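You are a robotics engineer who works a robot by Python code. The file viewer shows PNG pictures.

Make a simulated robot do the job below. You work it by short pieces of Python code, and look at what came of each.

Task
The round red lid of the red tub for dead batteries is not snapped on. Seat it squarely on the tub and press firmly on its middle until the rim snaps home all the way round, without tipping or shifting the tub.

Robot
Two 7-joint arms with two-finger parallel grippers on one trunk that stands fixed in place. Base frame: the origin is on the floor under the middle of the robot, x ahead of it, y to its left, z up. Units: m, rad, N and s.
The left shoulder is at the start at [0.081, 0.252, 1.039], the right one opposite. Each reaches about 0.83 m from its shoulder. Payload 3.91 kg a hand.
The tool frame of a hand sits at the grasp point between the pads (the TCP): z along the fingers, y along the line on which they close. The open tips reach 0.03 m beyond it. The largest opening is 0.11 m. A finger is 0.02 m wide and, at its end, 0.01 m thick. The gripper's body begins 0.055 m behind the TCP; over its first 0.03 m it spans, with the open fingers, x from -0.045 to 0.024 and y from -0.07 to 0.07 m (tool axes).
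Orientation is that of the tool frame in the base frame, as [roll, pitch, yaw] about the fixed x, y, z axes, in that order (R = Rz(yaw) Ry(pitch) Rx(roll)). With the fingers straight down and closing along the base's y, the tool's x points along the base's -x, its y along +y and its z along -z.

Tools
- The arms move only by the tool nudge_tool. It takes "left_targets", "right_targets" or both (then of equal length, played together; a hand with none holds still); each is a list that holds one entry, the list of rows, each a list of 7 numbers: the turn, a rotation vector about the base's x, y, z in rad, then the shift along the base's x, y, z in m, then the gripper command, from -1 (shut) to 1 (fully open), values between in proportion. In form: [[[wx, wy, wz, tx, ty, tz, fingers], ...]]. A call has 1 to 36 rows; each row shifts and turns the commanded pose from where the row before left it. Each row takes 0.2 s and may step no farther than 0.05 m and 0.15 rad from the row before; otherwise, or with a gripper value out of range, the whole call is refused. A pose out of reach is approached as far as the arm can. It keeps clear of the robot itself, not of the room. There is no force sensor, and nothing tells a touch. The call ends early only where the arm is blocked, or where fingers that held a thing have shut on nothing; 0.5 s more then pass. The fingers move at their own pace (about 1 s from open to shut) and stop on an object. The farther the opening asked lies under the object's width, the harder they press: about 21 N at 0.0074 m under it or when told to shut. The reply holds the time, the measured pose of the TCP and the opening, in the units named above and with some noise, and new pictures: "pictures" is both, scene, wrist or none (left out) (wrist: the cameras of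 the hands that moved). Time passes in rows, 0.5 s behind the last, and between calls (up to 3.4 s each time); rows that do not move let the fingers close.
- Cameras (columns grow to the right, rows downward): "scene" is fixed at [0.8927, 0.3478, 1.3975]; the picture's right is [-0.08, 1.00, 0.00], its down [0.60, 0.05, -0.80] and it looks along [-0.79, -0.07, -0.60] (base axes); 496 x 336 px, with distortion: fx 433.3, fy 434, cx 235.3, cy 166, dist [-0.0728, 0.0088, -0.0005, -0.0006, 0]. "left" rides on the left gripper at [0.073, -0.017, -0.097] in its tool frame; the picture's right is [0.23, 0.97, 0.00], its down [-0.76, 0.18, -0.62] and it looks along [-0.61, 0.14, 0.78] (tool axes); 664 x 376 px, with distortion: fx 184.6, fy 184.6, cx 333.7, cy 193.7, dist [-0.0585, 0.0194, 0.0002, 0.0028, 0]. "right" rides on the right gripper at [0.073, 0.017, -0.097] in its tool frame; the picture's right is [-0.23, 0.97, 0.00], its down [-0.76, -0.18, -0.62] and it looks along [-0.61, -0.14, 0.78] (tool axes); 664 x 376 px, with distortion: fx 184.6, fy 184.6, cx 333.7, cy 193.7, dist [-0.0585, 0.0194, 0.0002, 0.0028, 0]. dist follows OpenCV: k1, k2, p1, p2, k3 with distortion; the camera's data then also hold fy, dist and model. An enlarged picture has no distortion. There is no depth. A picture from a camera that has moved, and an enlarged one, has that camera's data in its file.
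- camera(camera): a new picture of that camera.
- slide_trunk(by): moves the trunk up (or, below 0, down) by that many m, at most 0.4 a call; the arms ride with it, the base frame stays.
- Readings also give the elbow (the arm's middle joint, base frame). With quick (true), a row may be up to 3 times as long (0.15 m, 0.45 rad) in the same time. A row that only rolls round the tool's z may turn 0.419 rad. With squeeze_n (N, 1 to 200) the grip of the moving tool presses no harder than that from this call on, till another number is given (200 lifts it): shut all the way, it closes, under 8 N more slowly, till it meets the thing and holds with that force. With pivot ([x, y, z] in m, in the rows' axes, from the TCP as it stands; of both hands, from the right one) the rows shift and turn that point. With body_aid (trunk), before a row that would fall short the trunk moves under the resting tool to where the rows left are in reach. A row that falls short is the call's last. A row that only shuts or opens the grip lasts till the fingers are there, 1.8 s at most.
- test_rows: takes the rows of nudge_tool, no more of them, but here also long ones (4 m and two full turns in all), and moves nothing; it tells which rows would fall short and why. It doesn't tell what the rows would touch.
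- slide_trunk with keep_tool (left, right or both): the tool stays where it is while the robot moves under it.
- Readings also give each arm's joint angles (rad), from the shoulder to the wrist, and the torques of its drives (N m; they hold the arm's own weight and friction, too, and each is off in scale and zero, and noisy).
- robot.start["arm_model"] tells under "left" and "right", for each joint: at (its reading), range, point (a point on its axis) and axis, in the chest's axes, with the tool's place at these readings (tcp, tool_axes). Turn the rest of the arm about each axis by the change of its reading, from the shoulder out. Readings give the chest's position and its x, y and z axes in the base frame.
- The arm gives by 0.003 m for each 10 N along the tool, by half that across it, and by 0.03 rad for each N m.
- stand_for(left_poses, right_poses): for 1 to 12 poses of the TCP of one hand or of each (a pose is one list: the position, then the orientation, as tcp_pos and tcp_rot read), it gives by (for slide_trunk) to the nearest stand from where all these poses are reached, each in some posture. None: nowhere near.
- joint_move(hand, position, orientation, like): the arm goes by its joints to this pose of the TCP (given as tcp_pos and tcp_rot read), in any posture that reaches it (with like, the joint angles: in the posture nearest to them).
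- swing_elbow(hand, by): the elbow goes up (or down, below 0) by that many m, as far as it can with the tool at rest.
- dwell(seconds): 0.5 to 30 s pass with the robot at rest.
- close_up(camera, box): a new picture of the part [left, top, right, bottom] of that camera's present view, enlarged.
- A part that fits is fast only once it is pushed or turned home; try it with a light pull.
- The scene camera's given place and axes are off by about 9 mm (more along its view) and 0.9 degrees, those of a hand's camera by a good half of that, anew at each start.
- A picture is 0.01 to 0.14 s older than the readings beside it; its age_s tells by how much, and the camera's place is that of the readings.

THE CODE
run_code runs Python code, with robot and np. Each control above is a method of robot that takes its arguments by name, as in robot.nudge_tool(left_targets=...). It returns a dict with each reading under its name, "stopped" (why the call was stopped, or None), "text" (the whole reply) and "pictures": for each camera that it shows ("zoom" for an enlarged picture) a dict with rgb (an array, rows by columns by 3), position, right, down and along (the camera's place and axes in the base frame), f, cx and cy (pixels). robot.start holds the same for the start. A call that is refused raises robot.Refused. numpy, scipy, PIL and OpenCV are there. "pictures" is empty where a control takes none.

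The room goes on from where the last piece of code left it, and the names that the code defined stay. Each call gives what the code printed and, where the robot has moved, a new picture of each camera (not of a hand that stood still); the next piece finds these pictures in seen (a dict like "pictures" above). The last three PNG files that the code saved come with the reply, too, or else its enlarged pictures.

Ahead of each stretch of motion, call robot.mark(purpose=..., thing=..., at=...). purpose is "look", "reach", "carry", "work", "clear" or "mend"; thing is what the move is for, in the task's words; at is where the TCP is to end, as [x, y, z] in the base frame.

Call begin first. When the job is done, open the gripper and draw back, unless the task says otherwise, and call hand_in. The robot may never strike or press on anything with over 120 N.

Request:
begin()

```text
The code runs in /workdir/runs/start0.
clock: 0.0
left_tcp_pos: [0.3409, 0.3692, 1.0734]
left_tcp_rot: [-3.141, 0.0, 3.142]
left_finger_gap: 0.11
left_joint angles: [0.665, 2.019, 0.443, 2.133, -0.906, 1.726, -2.44]
left_joint torques: [6.13, 11.79, 6.24, -5.43, 0.22, 0.21, -0.03]
left_elbow: [0.0951, 0.5435, 1.1966]
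right_tcp_pos: [0.4264, 0.0731, 1.0641]
right_tcp_rot: [-3.141, 0.0, 3.141]
right_finger_gap: 0.1099
right_joint angles: [2.473, -0.021, -1.276, 1.445, -1.279, 1.883, -1.581]
right_joint torques: [15.68, 2.77, 6.36, -2.2, -0.13, -0.09, -0.25]
right_elbow: [0.3931, -0.2158, 1.1516]
trunk travel left (down, up): [-0.3, 0.214]
chest position: [0.0633, 0.0013, 1.0503]
chest axes: [[0.833, 0.0, -0.5532], [0.0, 1.0, 0.0], [0.5532, 0.0, 0.833]]
at 0 s; pictures: scene, right, left
```

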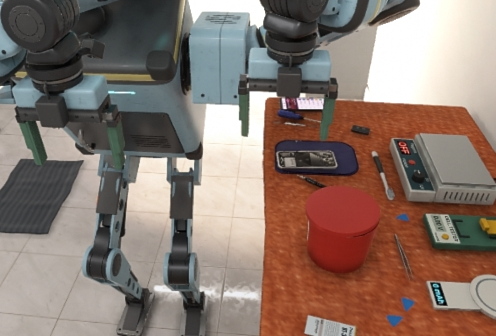

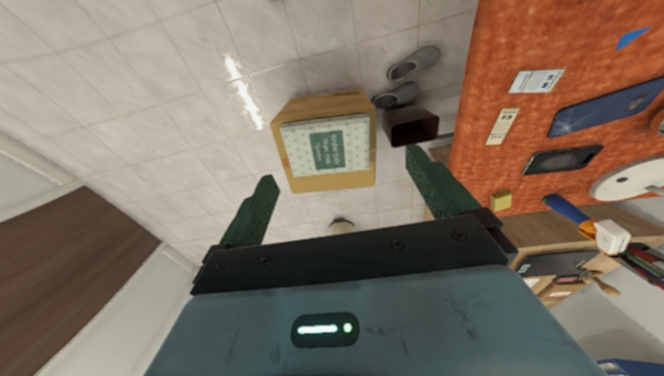

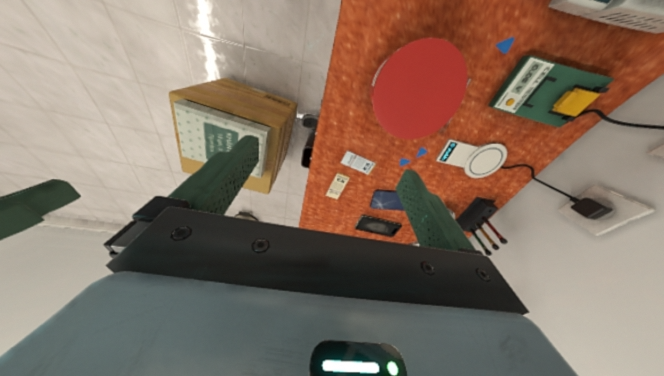

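```python
print(robot.start.keys())
for k,v in robot.start['pictures'].items():
    print(k,{a:b for a,b in v.items() if a!='rgb'})
z1=robot.close_up(camera='scene',box=[290,175,400,285])
z2=robot.close_up(camera='left',box=[355,25,485,155])
for z in (z1,z2):
    print(z['text'])
    print({a:(b if a!='rgb' else b.shape) for a,b in z['pictures']['zoom'].items()})
print(robot.start['arm_model'])
```

```text
dict_keys(['stopped', 'text', 'clock', 'left_tcp_pos', 'left_tcp_rot', 'left_finger_gap', 'left_joint angles', 'left_joint torques', 'left_elbow', 'right_tcp_pos', 'right_tcp_rot', 'right_finger_gap', 'right_joint angles', 'right_joint torques', 'right_elbow', 'trunk travel left (down, up)', 'chest position', 'chest axes', 'pictures', 'arm_model'])
scene {'position': array([0.8927, 0.3478, 1.3975]), 'right': array([-0.0835,  0.9965,  0.    ]), 'down': array([ 0.601 ,  0.0504, -0.7977]), 'along': array([-0.7949, -0.0666, -0.6031]), 'f': 433.3, 'cx': 235.3, 'cy': 166.0, 'fy': 434.0, 'dist': array([-0.0728,  0.0088, -0.0005, -0.0006,  0.    ]), 'model': 'radial', 'age_s': 0.123}
right {'position': array([0.3524, 0.0904, 1.1605]), 'right': array([2.283e-01, 9.736e-01, 3.000e-04]), 'down': array([ 0.7607, -0.1786,  0.6241]), 'along': array([ 0.6076, -0.1422, -0.7813]), 'f': 184.6, 'cx': 333.7, 'cy': 193.7, 'fy': 184.6, 'dist': array([-0.0585,  0.0194,  0.0002,  0.0028,  0.    ]), 'model': 'radial', 'age_s': 0.098}
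left {'position': array([0.2676, 0.3527, 1.1709]), 'right': array([-2.282e-01,  9.736e-01, -8.000e-04]), 'down': array([0.7609, 0.1788, 0.6238]), 'along': array([ 0.6075,  0.1417, -0.7816]), 'f': 184.6, 'cx': 333.7, 'cy': 193.7, 'fy': 184.6, 'dist': array([-0.0585,  0.0194,  0.0002,  0.0028,  0.    ]), 'model': 'radial', 'age_s': 0.122}
2.95 times; it has an f, cx and cy of its own
{'position': array([0.8927, 0.3478, 1.3975]), 'right': array([-0.0835,  0.9965,  0.    ]), 'down': array([ 0.601 ,  0.0504, -0.7977]), 'along': array([-0.7949, -0.0666, -0.6031]), 'f': 1279.7, 'cx': -80.5, 'cy': -26.6, 'age_s': 0.123, 'rgb': (331, 496, 3)}
2.75 times; it has an f, cx and cy of its own
{'position': array([0.2676, 0.3527, 1.1709]), 'right': array([-2.282e-01,  9.736e-01, -8.000e-04]), 'down': array([0.7609, 0.1788, 0.6238]), 'along': array([ 0.6075,  0.1417, -0.7816]), 'f': 507.9, 'cx': 87.0, 'cy': 483.5, 'age_s': 0.122, 'rgb': (377, 664, 3)}
{'left': {'at': [0.66532, 2.01987, 0.44244, 2.13297, -0.90635, 1.72648, -2.44014], 'range': [[-1.15192, 2.96706], [-0.40143, 2.56563], [-2.56563, 2.56563], [0.03491, 2.51327], [-2.86234, 2.86234], [-2.00713, 2.00713], [-3.00197, 3.00197]], 'point': [[0.02, 0.182, 0.0], [0.02, 0.252, 0.0], [-0.0068, 0.3419, 0.0341], [-0.055, 0.5462, 0.1395], [-0.0009, 0.5035, 0.2157], [0.1125, 0.3703, 0.3299], [0.1429, 0.3703, 0.2841]], 'axis': [[0.0, -1.0, 0.0], [0.7867, 0.0, 0.6174], [0.268, -0.9009, -0.3415], [0.8395, 0.3923, -0.3761], [-0.5428, 0.6374, -0.5468], [0.5375, 0.764, 0.357], [-0.5533, 0.0, 0.833]], 'slides': [False, False, False, False, False, False, False], 'tcp': [0.2176, 0.3703, 0.1716], 'tool_axes': [[-0.833, -0.0001, -0.5533], [-0.0001, 1.0, 0.0], [0.5533, 0.0, -0.833]]}, 'right': {'at': [2.47348, -0.02112, -1.27514, 1.44426, -1.27898, 1.88321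, -1.58179], 'range': [[-1.15192, 2.96706], [-0.40143, 2.56563], [-2.56563, 2.56563], [0.03491, 2.51327], [-2.86234, 2.86234], [-2.00713, 2.00713], [-3.00197, 3.00197]], 'point': [[0.02, -0.182, 0.0], [0.02, -0.252, 0.0], [0.0818, -0.2499, 0.0784], [0.2189, -0.2163, 0.2661], [0.2224, -0.1257, 0.3147], [0.1887, 0.073, 0.3695], [0.2192, 0.073, 0.3237]], 'axis': [[0.0, -1.0, 0.0], [0.785, 0.0, -0.6194], [0.6193, 0.0211, 0.7849], [-0.7472, -0.2913, 0.5974], [-0.1612, 0.9514, 0.2623], [-0.8325, 0.0117, -0.5539], [0.5539, 0.0003, -0.8326]], 'slides': [False, False, False, False, False, False, False], 'tcp': [0.2939, 0.0731, 0.2113], 'tool_axes': [[-0.8326, 0.0006, -0.5539], [0.0003, 1.0, 0.0006], [0.5539, 0.0003, -0.8326]]}}
at 0 s; pictures: 002_zoom.png, 003_zoom.png
```

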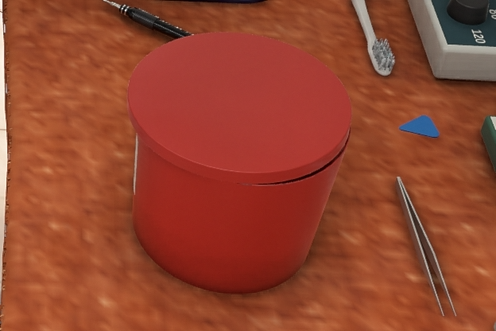

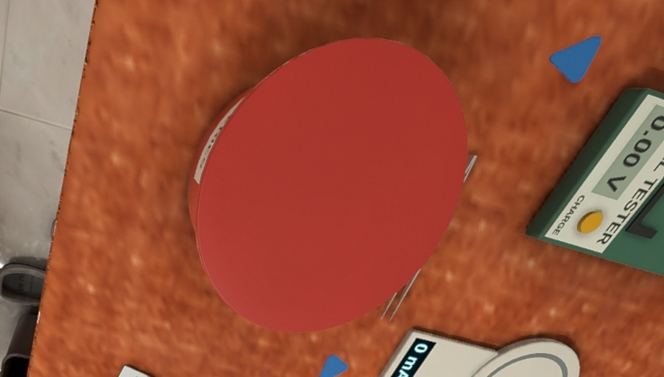

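```python
from PIL import Image
import cv2
z1=robot.close_up(camera='scene',box=[300,183,386,276])['pictures']['zoom']
z3=robot.close_up(camera='scene',box=[302,184,385,240])['pictures']['zoom']
z4=robot.close_up(camera='scene',box=[302,220,385,276])['pictures']['zoom']
z2=robot.close_up(camera='left',box=[365,33,475,145])['pictures']['zoom']
for n,z in (('a',z3),('b',z4),('c',z2)):
    print({a:(b if a!='rgb' else b.shape) for a,b in z.items()})
    Image.fromarray(z['rgb']).resize((z['rgb'].shape[1]*2,z['rgb'].shape[0]*2),Image.BICUBIC).save(n+'.png')
```

```text
{'position': array([0.8927, 0.3478, 1.3975]), 'right': array([-0.0835,  0.9965,  0.    ]), 'down': array([ 0.601 ,  0.0504, -0.7977]), 'along': array([-0.7949, -0.0666, -0.6031]), 'f': 2525.6, 'cx': -388.3, 'cy': -105.2, 'age_s': 0.123, 'rgb': (331, 496, 3)}
{'position': array([0.8927, 0.3478, 1.3975]), 'right': array([-0.0835,  0.9965,  0.    ]), 'down': array([ 0.601 ,  0.0504, -0.7977]), 'along': array([-0.7949, -0.0666, -0.6031]), 'f': 2498.5, 'cx': -383.0, 'cy': -312.0, 'age_s': 0.123, 'rgb': (331, 496, 3)}
{'position': array([0.2676, 0.3527, 1.1709]), 'right': array([-2.282e-01,  9.736e-01, -8.000e-04]), 'down': array([0.7609, 0.1788, 0.6238]), 'along': array([ 0.6075,  0.1417, -0.7816]), 'f': 586.3, 'cx': 49.4, 'cy': 532.0, 'age_s': 0.122, 'rgb': (377, 664, 3)}
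at 0 s; pictures: a.png, b.png, c.png
```

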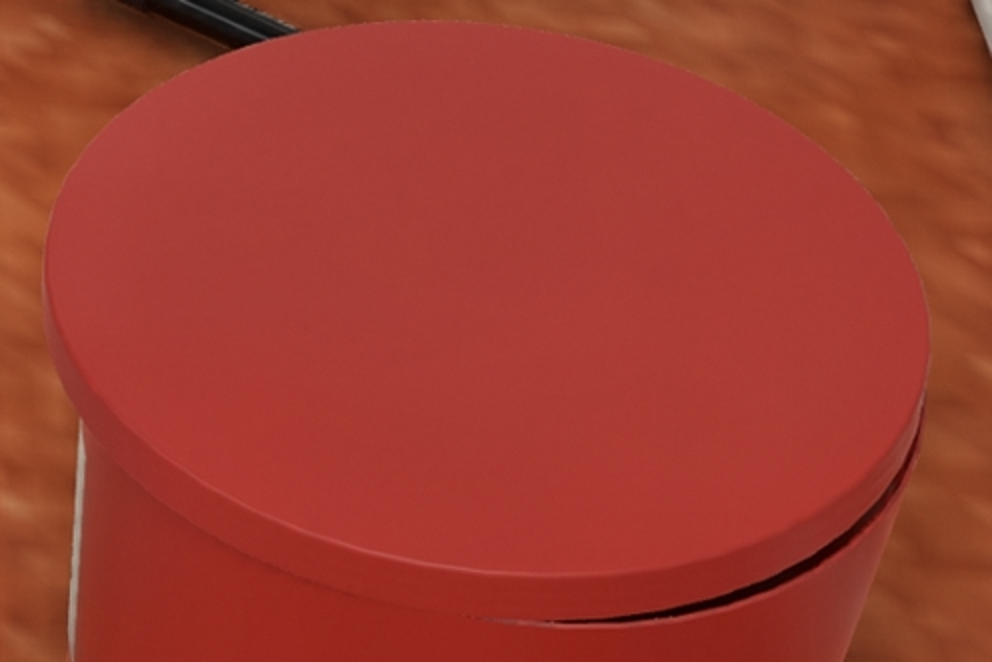

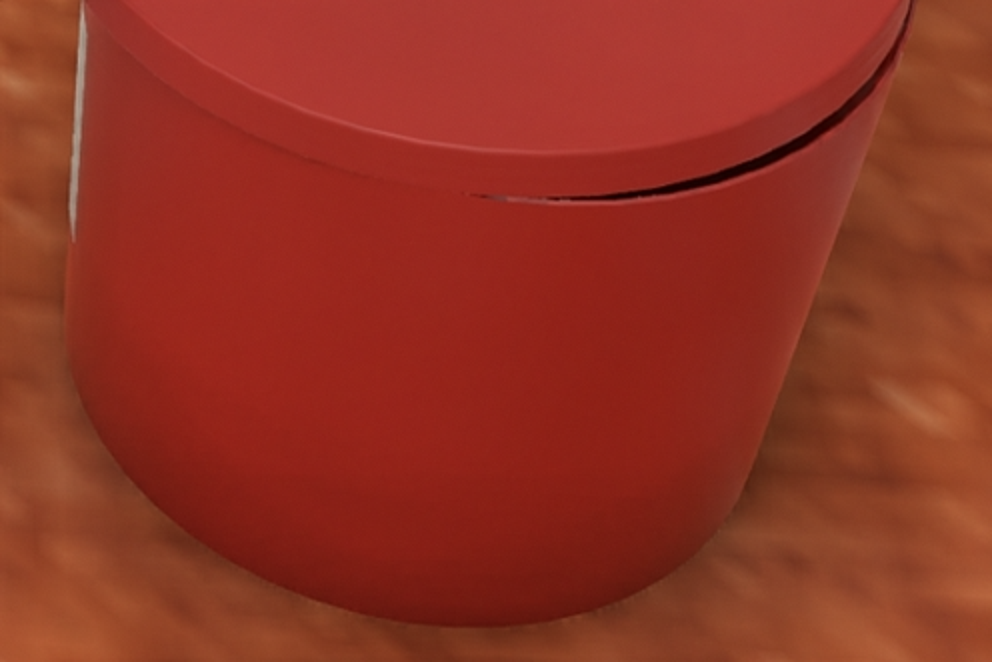

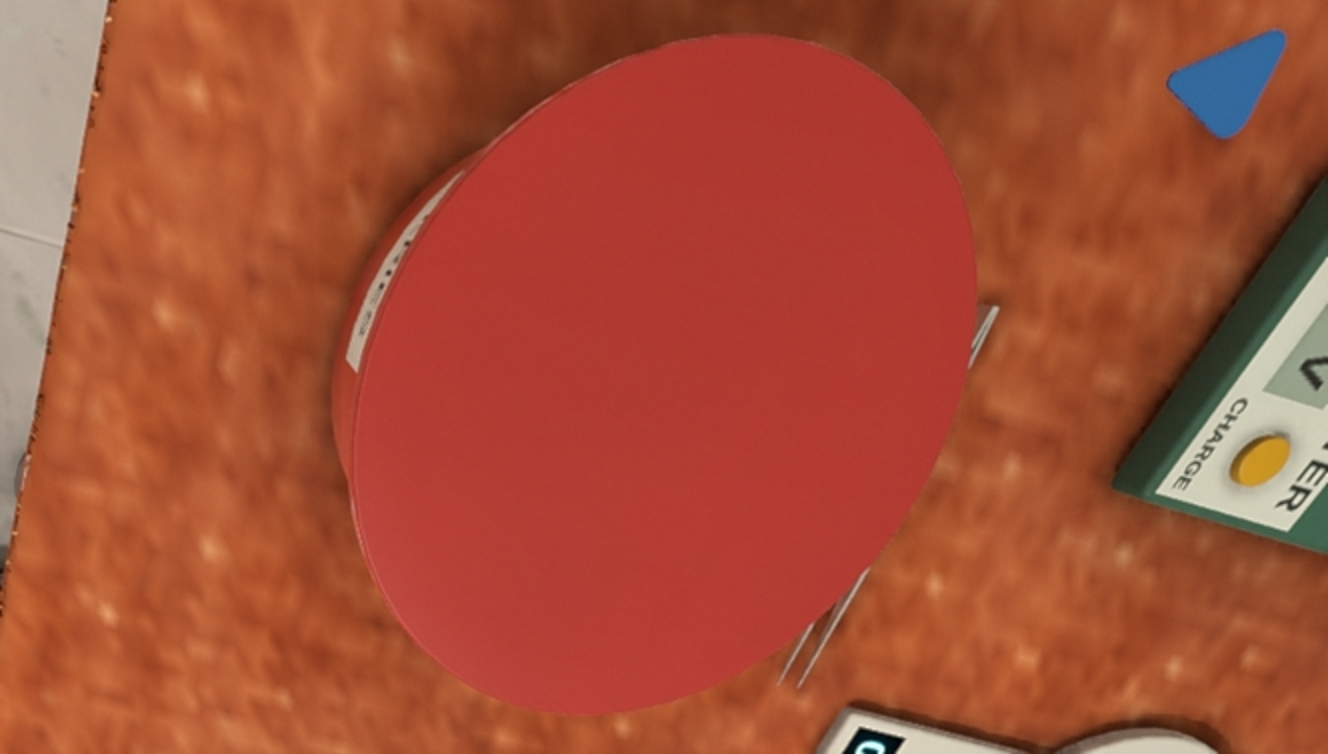

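```python
from scipy.optimize import least_squares
from scipy.spatial.transform import Rotation as Rot
def proj(c,P):
    d=np.atleast_2d(P)-c['position']
    zc=d@c['along']
    x=d@c['right']/zc; y=d@c['down']/zc
    if 'dist' in c:
        k1,k2,p1,p2,k3=c['dist']; r2=x*x+y*y; s=1+k1*r2+k2*r2*r2+k3*r2**3
        x,y=x*s+2*p1*x*y+p2*(r2+2*x*x), y*s+p1*(r2+2*y*y)+2*p2*x*y
    return np.c_[c['f']*x+c['cx'],c.get('fy',c['f'])*y+c['cy']]
def ray(c,uv):
    uv=np.atleast_2d(np.array(uv,float))
    if 'dist' in c:
        K=np.array([[c['f'],0,c['cx']],[0,c['fy'],c['cy']],[0,0,1]])
        n=cv2.undistortPoints(uv.reshape(-1,1,2),K,np.array(c['dist'])).reshape(-1,2)
    else:
        n=(uv-[c['cx'],c['cy']])/c['f']
    d=n[:,:1]*c['right']+n[:,1:]*c['down']+c['along']
    return d/np.linalg.norm(d,axis=1,keepdims=True)
def onz(c,uv,z):
    d=ray(c,uv); t=(z-c['position'][2])/d[:,2]
    return c['position']+d*t[:,None]
def tri(obs):
    A=np.zeros((3,3));b=np.zeros(3)
    for c,uv in obs:
        d=ray(c,uv)[0];M=np.eye(3)-np.outer(d,d);A+=M;b+=M@c['position']
    p=np.linalg.solve(A,b)
    return p,[np.linalg.norm(np.cross(p-c['position'],ray(c,uv)[0])) for c,uv in obs]
h=lambda p:(np.array(p,float)+0.5)/2-0.5
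lidS=h([(46,260),(62,190),(110,122),(180,74),(240,49),(300,33),(420,20),(520,26),(620,48),(720,85),(800,131),(870,193),(915,265),(930,335),(921,392),(880,461),(820,511),(740,550),(650,571),(560,576),(470,570),(380,551),(290,521),(200,473),(130,416),(75,345)])
lidL=h([(745,34),(830,48),(900,92),(950,162),(976,270),(968,370),(935,470),(868,570),(812,624),(740,672),(660,704),(585,715),(500,701),(430,658),(380,585),(357,490),(362,390),(395,290),(450,200),(520,124),(600,72),(670,44)])
rimS=h([(500,621),(560,624),(620,622),(680,616),(740,601),(800,577),(850,541),(890,498),(912,460)])
skirtS=h([(480,617),(560,620),(620,617),(680,606),(740,589),(800,560),(850,527),(890,483),(300,578),(200,528),(120,463)])
botS=h([(70,375),(100,440),(160,510),(240,570),(330,607),(420,624),(490,627),(570,617),(640,592),(700,548),(735,505)])
def circ_res(c,uv,C,n,r):
    d=ray(c,uv); t=((C-c['position'])@n)/(d@n)
    P=c['position']+d*t[:,None]
    return np.linalg.norm(P-C,axis=1)-r
def nrm(a,b):
    n=np.array([a,b,1.]);return n/np.linalg.norm(n)
def f(p):
    return np.r_[circ_res(z3,lidS,p[:3],nrm(p[3],p[4]),p[5]),circ_res(z2,lidL,p[:3],nrm(p[3],p[4]),p[5])]/p[5]*0.06
s=least_squares(f,[0.33,0.47,0.86,0,0,0.06]);print(s.x,np.std(s.fun))
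S=robot.start['pictures']['scene'];L=robot.start['pictures']['left'];R=robot.start['pictures']['right']
print(tri([(S,(403,217)),(L,(506,44))]))
print(tri([(S,(407,303)),(L,(421,153))]))
print(tri([(S,(395,319)),(L,(404,162)),(R,(630,38))]))
for c,uv in ((z3,lidS),(z2,lidL)):
    g=lambda p:circ_res(c,uv,p[:3],nrm(p[3],p[4]),s.x[5])
    q=least_squares(g,s.x[:5]);print(q.x,np.std(q.fun))
```

```text
[ 0.29050306  0.49488573  0.85700441 -0.07607964 -0.04372574  0.06945513] 0.0012088680729943479
(array([0.18424403, 0.65706355, 0.74331335]), [np.float64(5.597991402911578e-05), np.float64(5.597991402896869e-05)])
(array([0.41684358, 0.61131328, 0.75244712]), [np.float64(0.0008738598964725835), np.float64(0.0008738598964726493)])
(array([0.4537875 , 0.58162126, 0.74964606]), [np.float64(0.005032009343265583), np.float64(0.0022270413423813046), np.float64(0.006446163822428201)])
[ 0.27191239  0.50091583  0.8402145  -0.04393063 -0.04372858] 0.0002889132801645691
[ 0.29082571  0.49200598  0.86018688 -0.05574841 -0.04296063] 0.00023450061591339614
at 0 s; pictures: none, as the robot has not moved
```

```python
def zoom(cam,box,name=None,k=2):
    z=robot.close_up(camera=cam,box=box)['pictures']['zoom']
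    if name: Image.fromarray(z['rgb']).resize((z['rgb'].shape[1]*k,z['rgb'].shape[0]*k),Image.BICUBIC).save(name+'.png')
    return z
zA=zoom('scene',[225,70,345,150],'a')
zB=zoom('scene',[10,95,130,175],'b')
zC=zoom('scene',[300,205,496,336],'c')
```

```text
at 0 s; pictures: a.png, b.png, c.png
```

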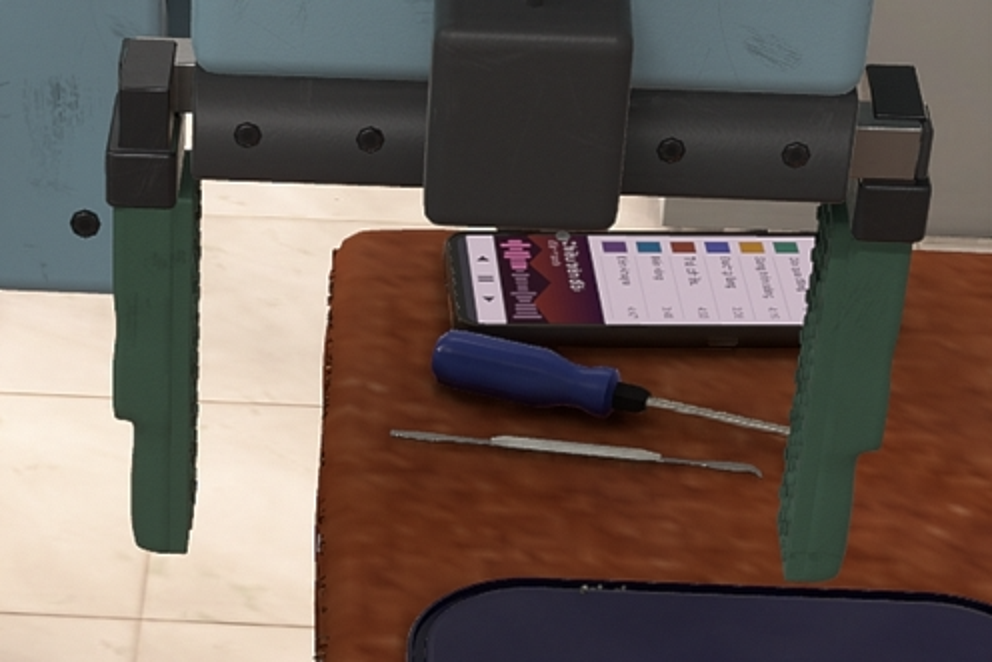

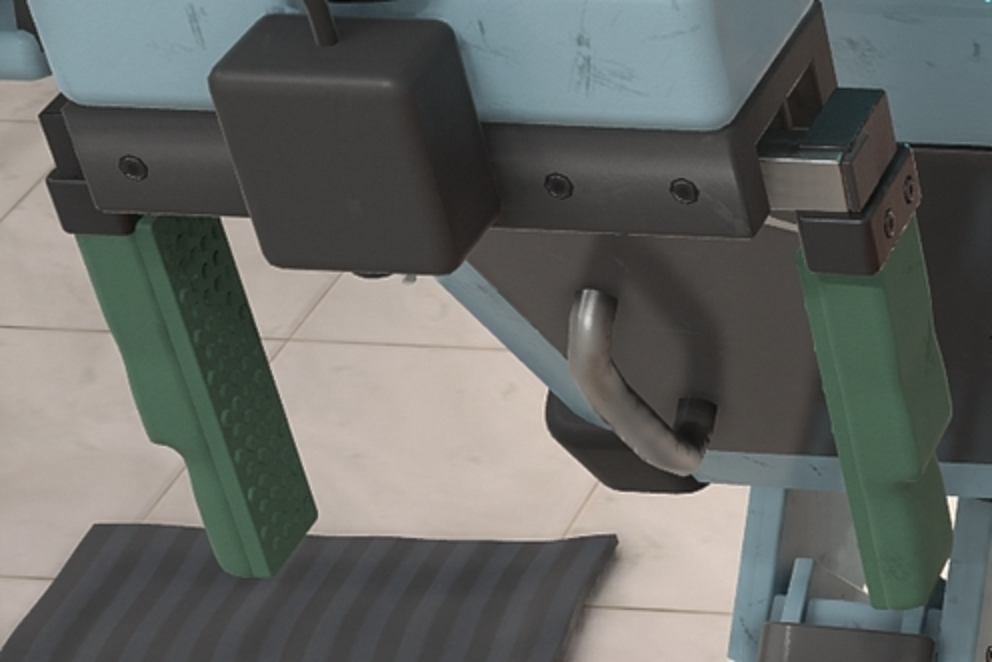

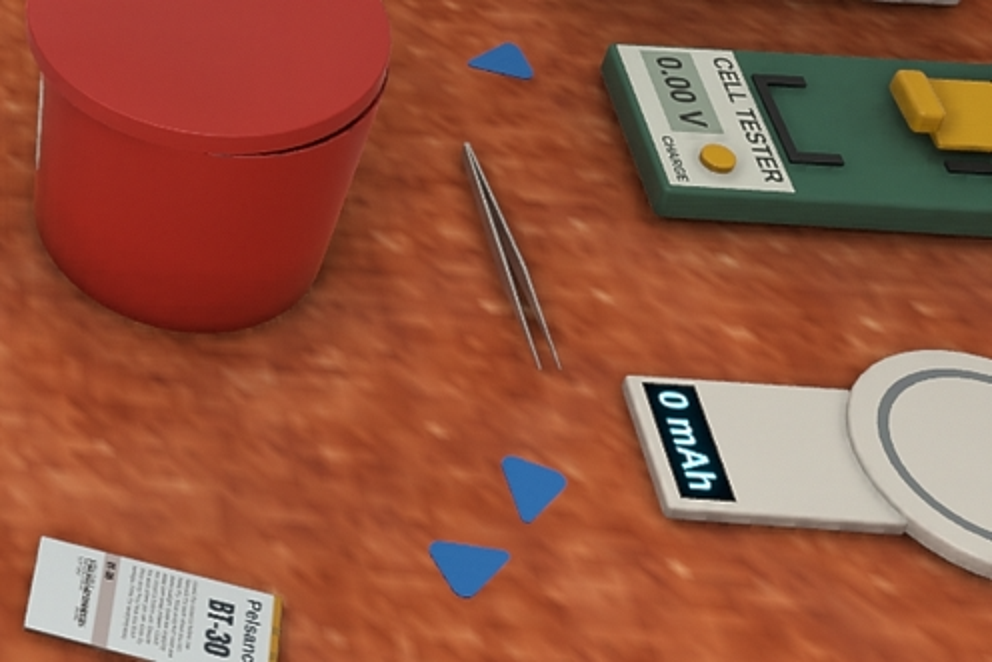

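```python
zD=zoom('left',[320,110,520,223],'a')
zE=zoom('left',[440,20,640,133],'b')
zF=zoom('right',[470,10,664,120],'c')
```

```text
at 0 s; pictures: a.png, b.png, c.png
```

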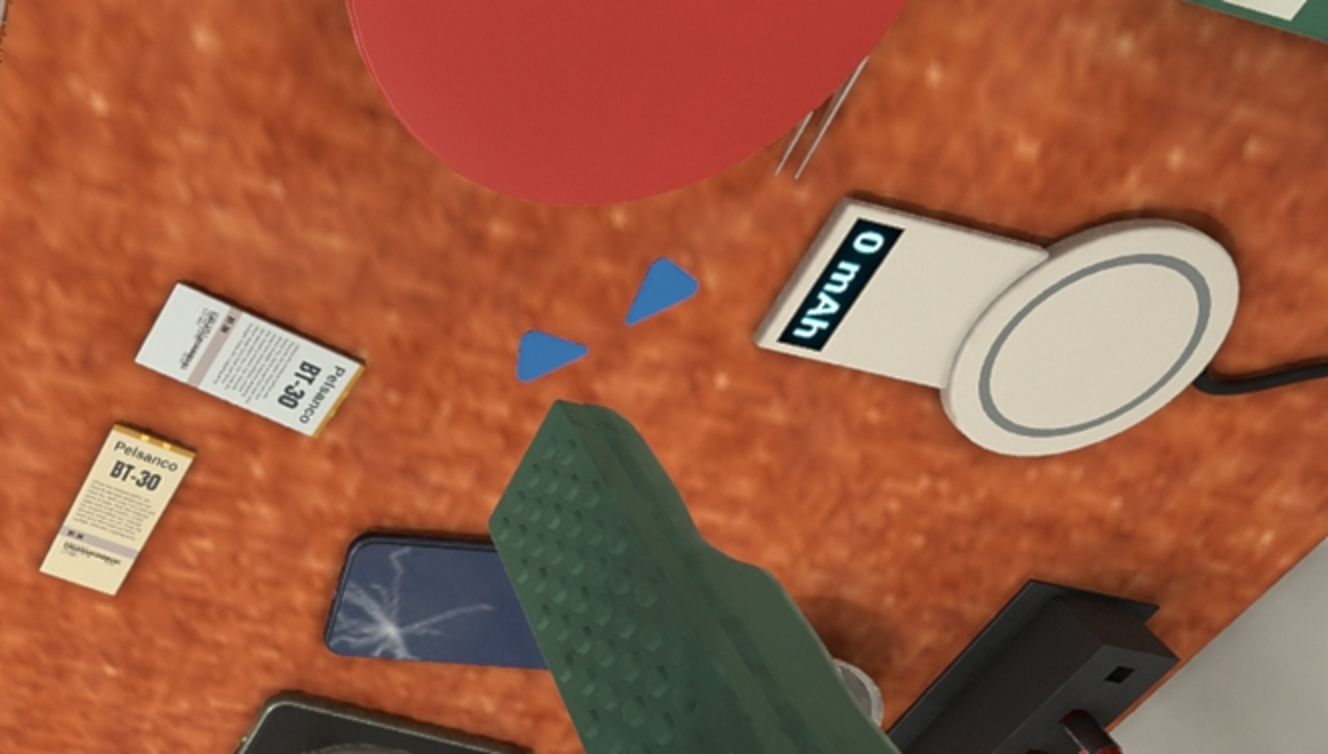

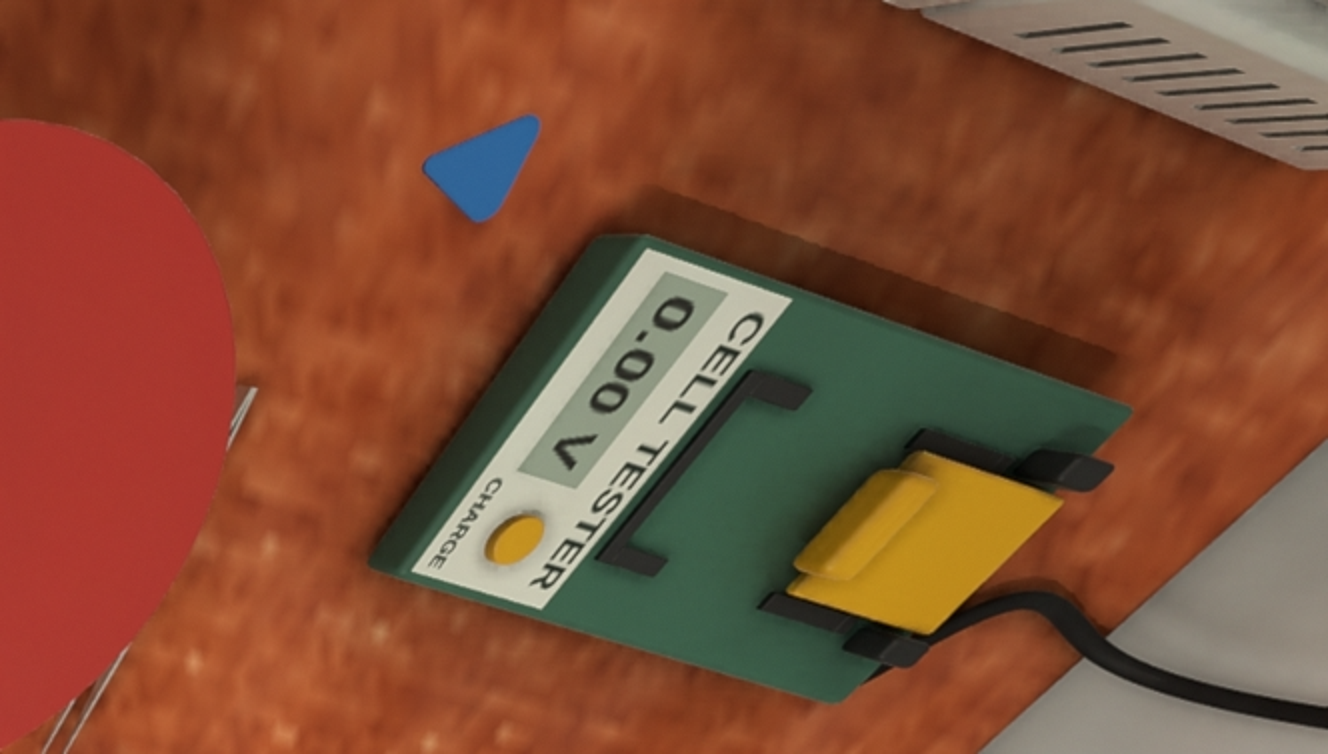

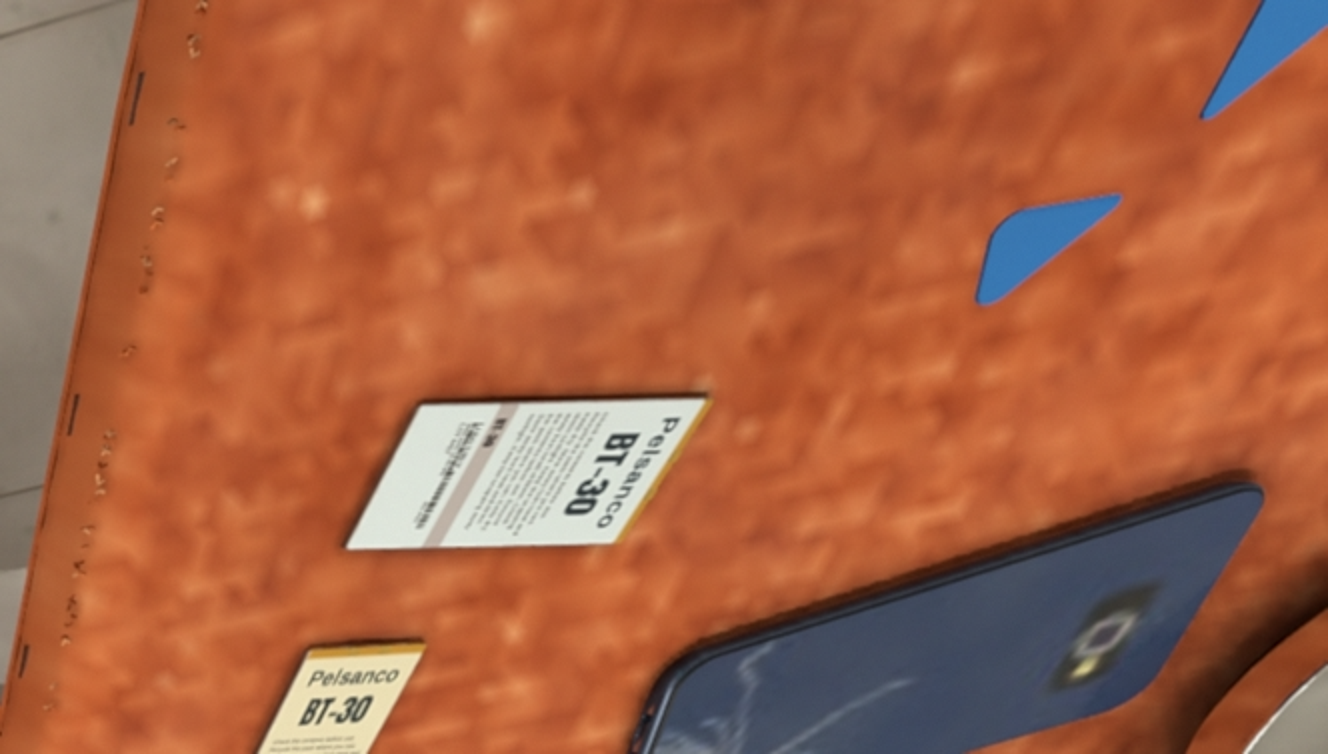

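```python
zG=zoom('left',[180,120,300,190],'a')
zH=zoom('right',[230,130,450,230],'b')
zI=zoom('left',[0,160,120,240],'c')
```

```text
at 0 s; pictures: a.png, b.png, c.png
```

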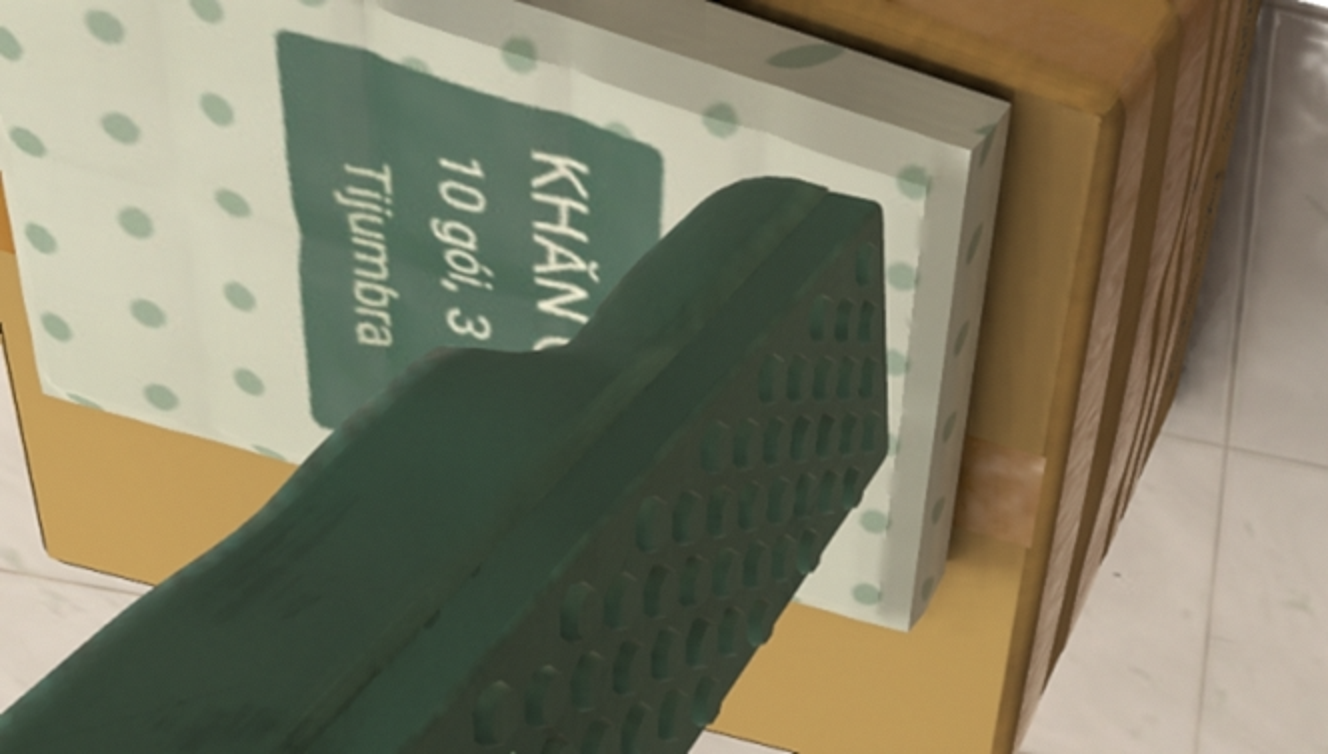

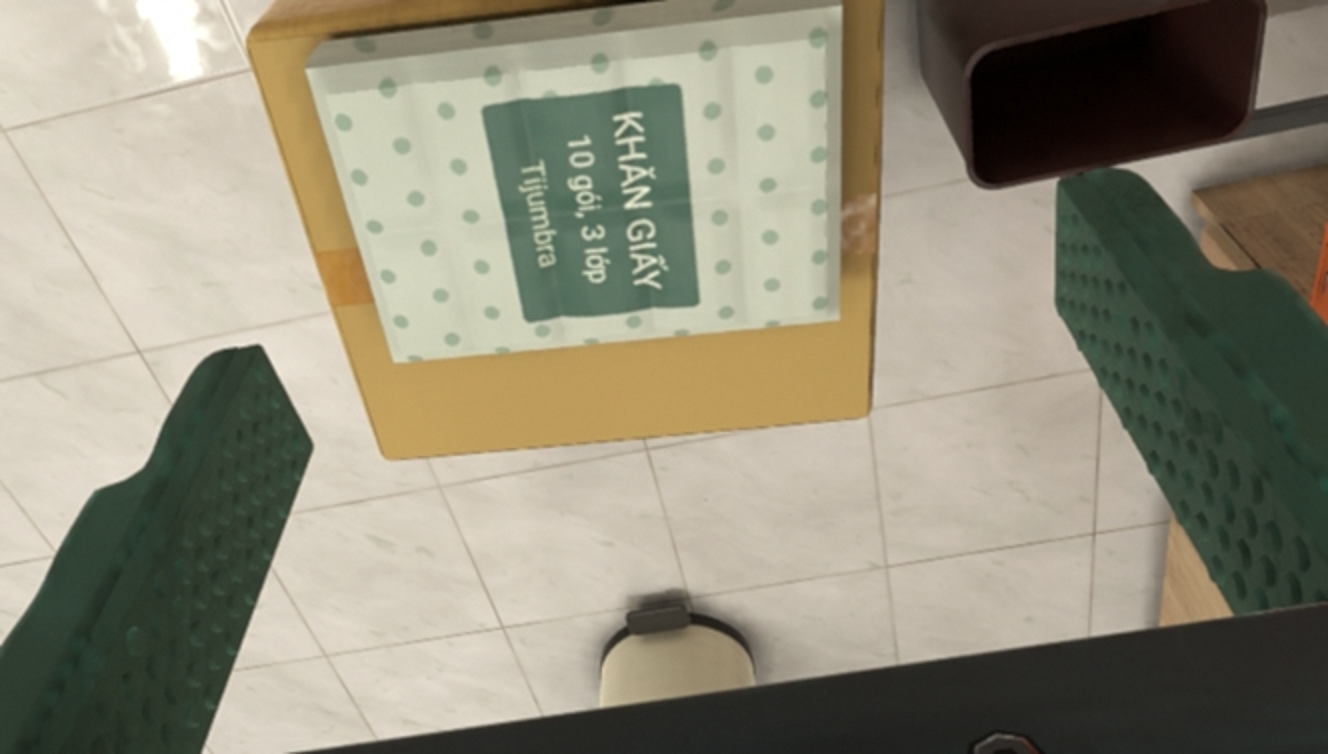

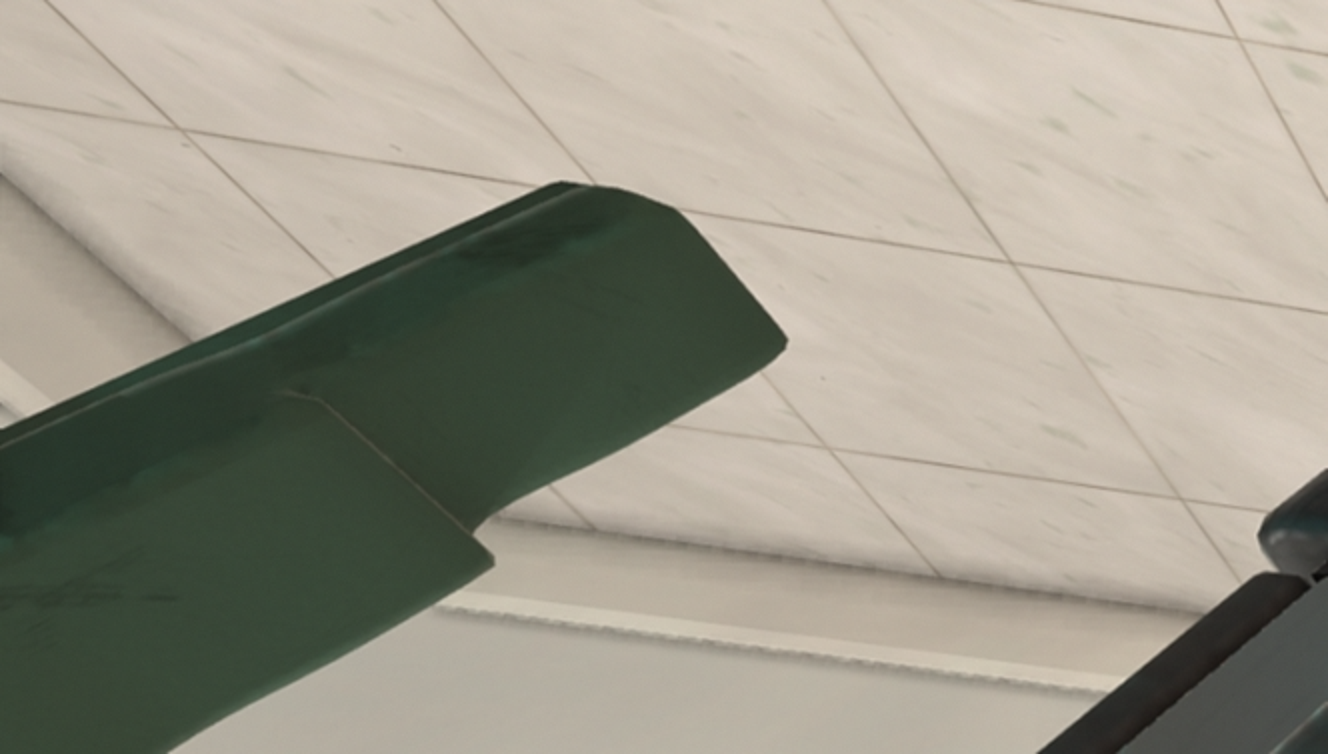

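```python
st=robot.start
def toolT(r,hand): return np.array(r[hand+'_tcp_pos']),Rot.from_euler('xyz',r[hand+'_tcp_rot']).as_matrix()
def corr(c,q):
    A=np.c_[c['right'],c['down'],c['along']]
    U,_,Vt=np.linalg.svd(A);A=U@Vt
    A2=A@Rot.from_rotvec(q[3:6]).as_matrix()
    d=dict(c);d['position']=c['position']+A@q[:3];d['right'],d['down'],d['along']=A2.T
    return d
fing=[('S',zA,st,'left',(-1,-1),(187,553)),('S',zA,st,'left',(-1,1),(783,579)),
('S',zB,st,'right',(-1,-1),(270,577)),('S',zB,st,'right',(1,-1),(317,517)),('S',zB,st,'right',(-1,1),(873,608)),
('L',zG,st,'left',(1,-1),(880,204)),('L',zG,st,'left',(-1,-1),(887,457)),('L',zD,st,'left',(1,1),(558,401)),('L',zD,st,'left',(-1,1),(489,522)),
('R',zH,st,'right',(1,-1),(261,345)),('R',zH,st,'right',(-1,-1),(313,446)),('R',zH,st,'right',(1,1),(1059,179)),('R',zH,st,'right',(-1,1),(1057,310)),
('L',zI,st,'right',(1,1),(556,182))]
def bluec(z,uv):
    im=z['rgb'].astype(int);m=((im[...,2]-im[...,0])>0).astype(np.uint8)
    n,lab,stt,cen=cv2.connectedComponentsWithStats(m)
    l=lab[uv[1]//2,uv[0]//2];return tuple((cen[l]+0.5)*2-0.5)
feats=[[('S',zC,bluec(zC,(505,62))),('L',zE,bluec(zE,(485,165)))],
[('S',zC,bluec(zC,(532,485))),('L',zD,bluec(zD,(662,290)))],
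[('S',zC,bluec(zC,(467,563))),('L',zD,bluec(zD,(545,353))),('R',zF,bluec(zF,(1030,240)))],
[('S',zC,(618,45)),('L',zE,(648,249))],[('S',zC,(733,51)),('L',zE,(792,299))],[('S',zC,(795,193)),('L',zE,(542,609))],[('S',zC,(670,185)),('L',zE,(412,571))],
[('S',zC,(643,382)),('L',zD,(860,218))],[('S',zC,(693,385)),('L',zD,(905,230))],[('S',zC,(736,502)),('L',zD,(820,351))],[('S',zC,(682,499)),('L',zD,(777,343))],
[('S',zC,(42,537)),('L',zD,(179,283)),('R',zF,(421,405))],[('S',zC,(25,627)),('L',zD,(135,360)),('R',zF,(345,548))],
[('S',zC,(540,369)),('L',zD,(777,175))],[('S',zC,(560,368)),('L',zD,(797,178))],
[('L',zD,(313,436)),('R',zF,(615,543))],[('L',zG,(969,152)),('R',zH,(842,27))],[('L',zG,(909,630)),('R',zH,(840,320))],[('L',zG,(44,393)),('R',zH,(395,362))]]
P0=np.array([tri([(c,h(uv)) for _,c,uv in o])[0] for o in feats])
ci={'S':0,'L':6,'R':12}
def BA(p):
    r=[]
    for k,i in ci.items():
        sc=1 if k=='S' else 0.55
        r+=list(p[i:i+6]/(np.array([.005,.005,.008,.009,.009,.009])*sc))
    w,g,l=p[18:21]
    r+=[(w-.01)/.001,(g-.0)/.0007,(l-.03)/.001]
    for k,c,rd,hand,(sx,sy),uv in fing:
        t,Rm=toolT(rd,hand);P=t+Rm@np.array([sx*w,sy*(rd[hand+'_finger_gap']/2+g),l])
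        cc=corr(c,p[ci[k]:ci[k]+6]);dist=np.linalg.norm(P-cc['position'])
        sig=np.hypot(1.0,0.0004*c['f']/dist)
        r+=list((proj(cc,P)[0]-h(uv))/sig)
    X=p[27:].reshape(-1,3)
    for P,o in zip(X,feats):
        for k,c,uv in o:
            r+=list((proj(corr(c,p[ci[k]:ci[k]+6]),P)[0]-h(uv))/0.7)
    r+=[(X[0,2]-X[1,2])/.0003,(X[0,2]-X[2,2])/.0003]
    for a,b in ((3,4),(3,5),(3,6),(7,8),(7,9),(7,10),(11,12),(11,15)): r.append((X[a,2]-X[b,2])/.0003)
    q=p[21:27]
    r+=list(circ_res(corr(z3,p[:6]),lidS,q[:3],nrm(q[3],q[4]),q[5])/.0004)
    r+=list(circ_res(corr(z2,p[6:12]),lidL,q[:3],nrm(q[3],q[4]),q[5])/.0004)
    return np.array(r)
p0=np.r_[np.zeros(18),.01,0,.03,s.x,P0.ravel()]
b=least_squares(BA,p0,loss='soft_l1',x_scale=0.01)
np.set_printoptions(precision=4,suppress=True,linewidth=150)
print(b.x[:18].reshape(3,6),b.x[18:21],b.x[21:27]);print(b.x[27:].reshape(-1,3));print(np.round(b.fun,1))
cov=np.linalg.inv(b.jac.T@b.jac);print(np.sqrt(np.diag(cov))[:27])
qS,qL=b.x[:6],b.x[6:12]
lid=b.x[21:27]
zt=b.x[29]-0.001
c3,c4=corr(z3,qS),corr(z4,qS)
up=np.array([0,0,1.])
q=least_squares(lambda p:circ_res(c4,botS,np.r_[p[:2],zt],up,p[2]),[.29,.5,.06]);print('bottom',q.x,q.fun)
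n=nrm(*lid[3:5])
q=least_squares(lambda p:circ_res(c3,skirtS,lid[:3]-n*p[0],n,lid[5]),[.01]);print('skirt',q.x,q.fun)
for zz in (.84,.845,.85,.855):
    q=least_squares(lambda p:circ_res(c3,rimS,np.r_[p[:2],zz],up,p[2]),[.29,.5,.06]);print('rim',zz,q.x,q.fun)
```

```text
[[-0.0042 -0.002  -0.0195 -0.003  -0.0058  0.0006]
 [ 0.0001  0.0012  0.0071  0.0024 -0.0019 -0.0011]
 [-0.0031 -0.0012 -0.0071 -0.0045 -0.0014 -0.0021]] [0.0096 0.0005 0.0301] [ 0.2954  0.4913  0.8579 -0.0497 -0.0409  0.0687]
[[ 0.1919  0.6521  0.7453]
 [ 0.4198  0.6122  0.7453]
 [ 0.4554  0.5816  0.7453]
 [ 0.2003  0.6946  0.767 ]
 [ 0.2002  0.7438  0.7669]
 [ 0.2836  0.744   0.7669]
 [ 0.2836  0.6943  0.767 ]
 [ 0.375   0.6624  0.7533]
 [ 0.3751  0.6809  0.7534]
 [ 0.4264  0.6812  0.7532]
 [ 0.4268  0.6623  0.7533]
 [ 0.4583  0.4308  0.747 ]
 [ 0.4946  0.4229  0.747 ]
 [ 0.3687  0.6265  0.7493]
 [ 0.368   0.634   0.7497]
 [ 0.5121  0.5043  0.7471]
 [ 0.5662  0.1651  0.4947]
 [ 0.7813  0.1412  0.4941]
 [ 0.7422 -0.1818  0.4979]]
[ -0.8  -0.4  -2.4  -0.3  -0.6   0.1   0.    0.4   1.6   0.5  -0.4  -0.2  -1.1  -0.4  -1.6  -0.9  -0.3  -0.4  -0.4   0.7   0.1   0.4  -0.1   1.1
   0.3   0.6   0.2   0.2  -0.5  -1.2   0.4  -0.1   0.1  -0.3  -0.4  -0.1  -0.5  -0.1   0.5  -0.4  -0.1   0.2   0.4  -0.1   0.2  -0.1  -1.3  -0.
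   0.5   0.4   0.2  -0.2  -0.2  -0.2  -0.    0.2   0.2  -0.1  -0.2   0.4   0.1  -0.1   0.1  -0.1   0.2   0.1  -0.   -0.6   0.5   0.4   0.2   0.2
  -0.4  -0.2  -0.    0.5  -0.2  -0.4  -0.2   0.2  -0.1  -0.1  -0.1   0.2   0.3  -0.1  -0.4  -0.3  -0.2   0.3   0.6   0.2  -0.1  -0.3  -0.1   0.1
   0.1  -0.2  -0.6   0.2   0.3  -0.6   0.2  -0.1   0.    0.6   0.    0.5  -0.3  -0.5  -0.2   0.2  -0.1  -0.2  -0.1   0.3   0.1  -0.2  -0.1   0.
   0.9  -0.6 -12.4  -0.   -0.1   0.1   0.2  -0.   -0.5   0.4   1.3   0.1   0.    0.    0.1  -0.1  -0.2   0.2   0.    0.2  -0.1   1.4   0.1  -0.
  -0.6  -0.8  -0.7   0.1   0.6  -0.    0.3   0.4   0.4  -0.3  -0.7  -1.   -0.8  -0.2   1.1   1.4   0.7   0.5  -0.5  -0.5  -1.   -1.5  -0.8   0.3
   0.3  -0.2  -0.6  -0.8  -0.3   1.3   0.8   0.   -0.7  -0.6   0.2   0.9   1.1   0.   -0.6   0.1   0.1  -0.    0.9   0.3   0.6]
[0.0021 0.0021 0.0012 0.003  0.0029 0.0014 0.0004 0.0008 0.0008 0.0033 0.0017 0.0015 0.0004 0.0008 0.0011 0.0032 0.0021 0.0017 0.0002 0.0002 0.001
 0.0008 0.0007 0.0013 0.0039 0.0039 0.0002]
bottom [0.2992 0.4946 0.0597] [ 0.0001 -0.0001 -0.0002  0.0004  0.0002 -0.0002 -0.0002  0.      0.0001 -0.0001  0.0001]
skirt [0.0094] [-0.     -0.0002 -0.0001 -0.0004 -0.0004 -0.0007 -0.0004 -0.0003  0.0008  0.0007  0.0005]
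rim 0.84 [0.2845 0.4961 0.0689] [ 0.0002 -0.0001 -0.0003  0.      0.0001  0.0003 -0.0001 -0.0001  0.    ]
rim 0.845 [0.29   0.4947 0.0683] [ 0.0002 -0.0001 -0.0003  0.      0.0001  0.0003 -0.0001 -0.0001  0.    ]
rim 0.85 [0.2955 0.4934 0.0677] [ 0.0002 -0.0001 -0.0003  0.      0.0001  0.0003 -0.0001 -0.0001  0.    ]
rim 0.855 [0.3009 0.4921 0.0671] [ 0.0002 -0.0001 -0.0003  0.      0.0001  0.0003 -0.0001 -0.0001  0.    ]
at 0 s; pictures: none, as the robot has not moved
```

```python
zz=zoom('scene',[318,200,401,256])
im=zz['rgb'];print(zz['f'],zz['cx'],zz['cy'])
Image.fromarray(im[60:260,110:400]).resize((1160,800),Image.BICUBIC).save('a.png')
im=z4['rgb'].astype(float)
g=(im[...,1]+1)/(im[...,0]+1)
g2=(im[...,1]-im[...,2])/(im[...,0]+1)
Image.fromarray(np.clip(g2*1200,0,255).astype(np.uint8)).resize((992,662),Image.BICUBIC).save('b.png')
cl=cv2.createCLAHE(4,(4,4)).apply(cv2.cvtColor(z4['rgb'],cv2.COLOR_RGB2GRAY))
Image.fromarray(cl).resize((992,662),Image.BICUBIC).save('c.png')
```

```text
2506.2 -478.8 -197.0
at 0 s; pictures: a.png, b.png, c.png
```

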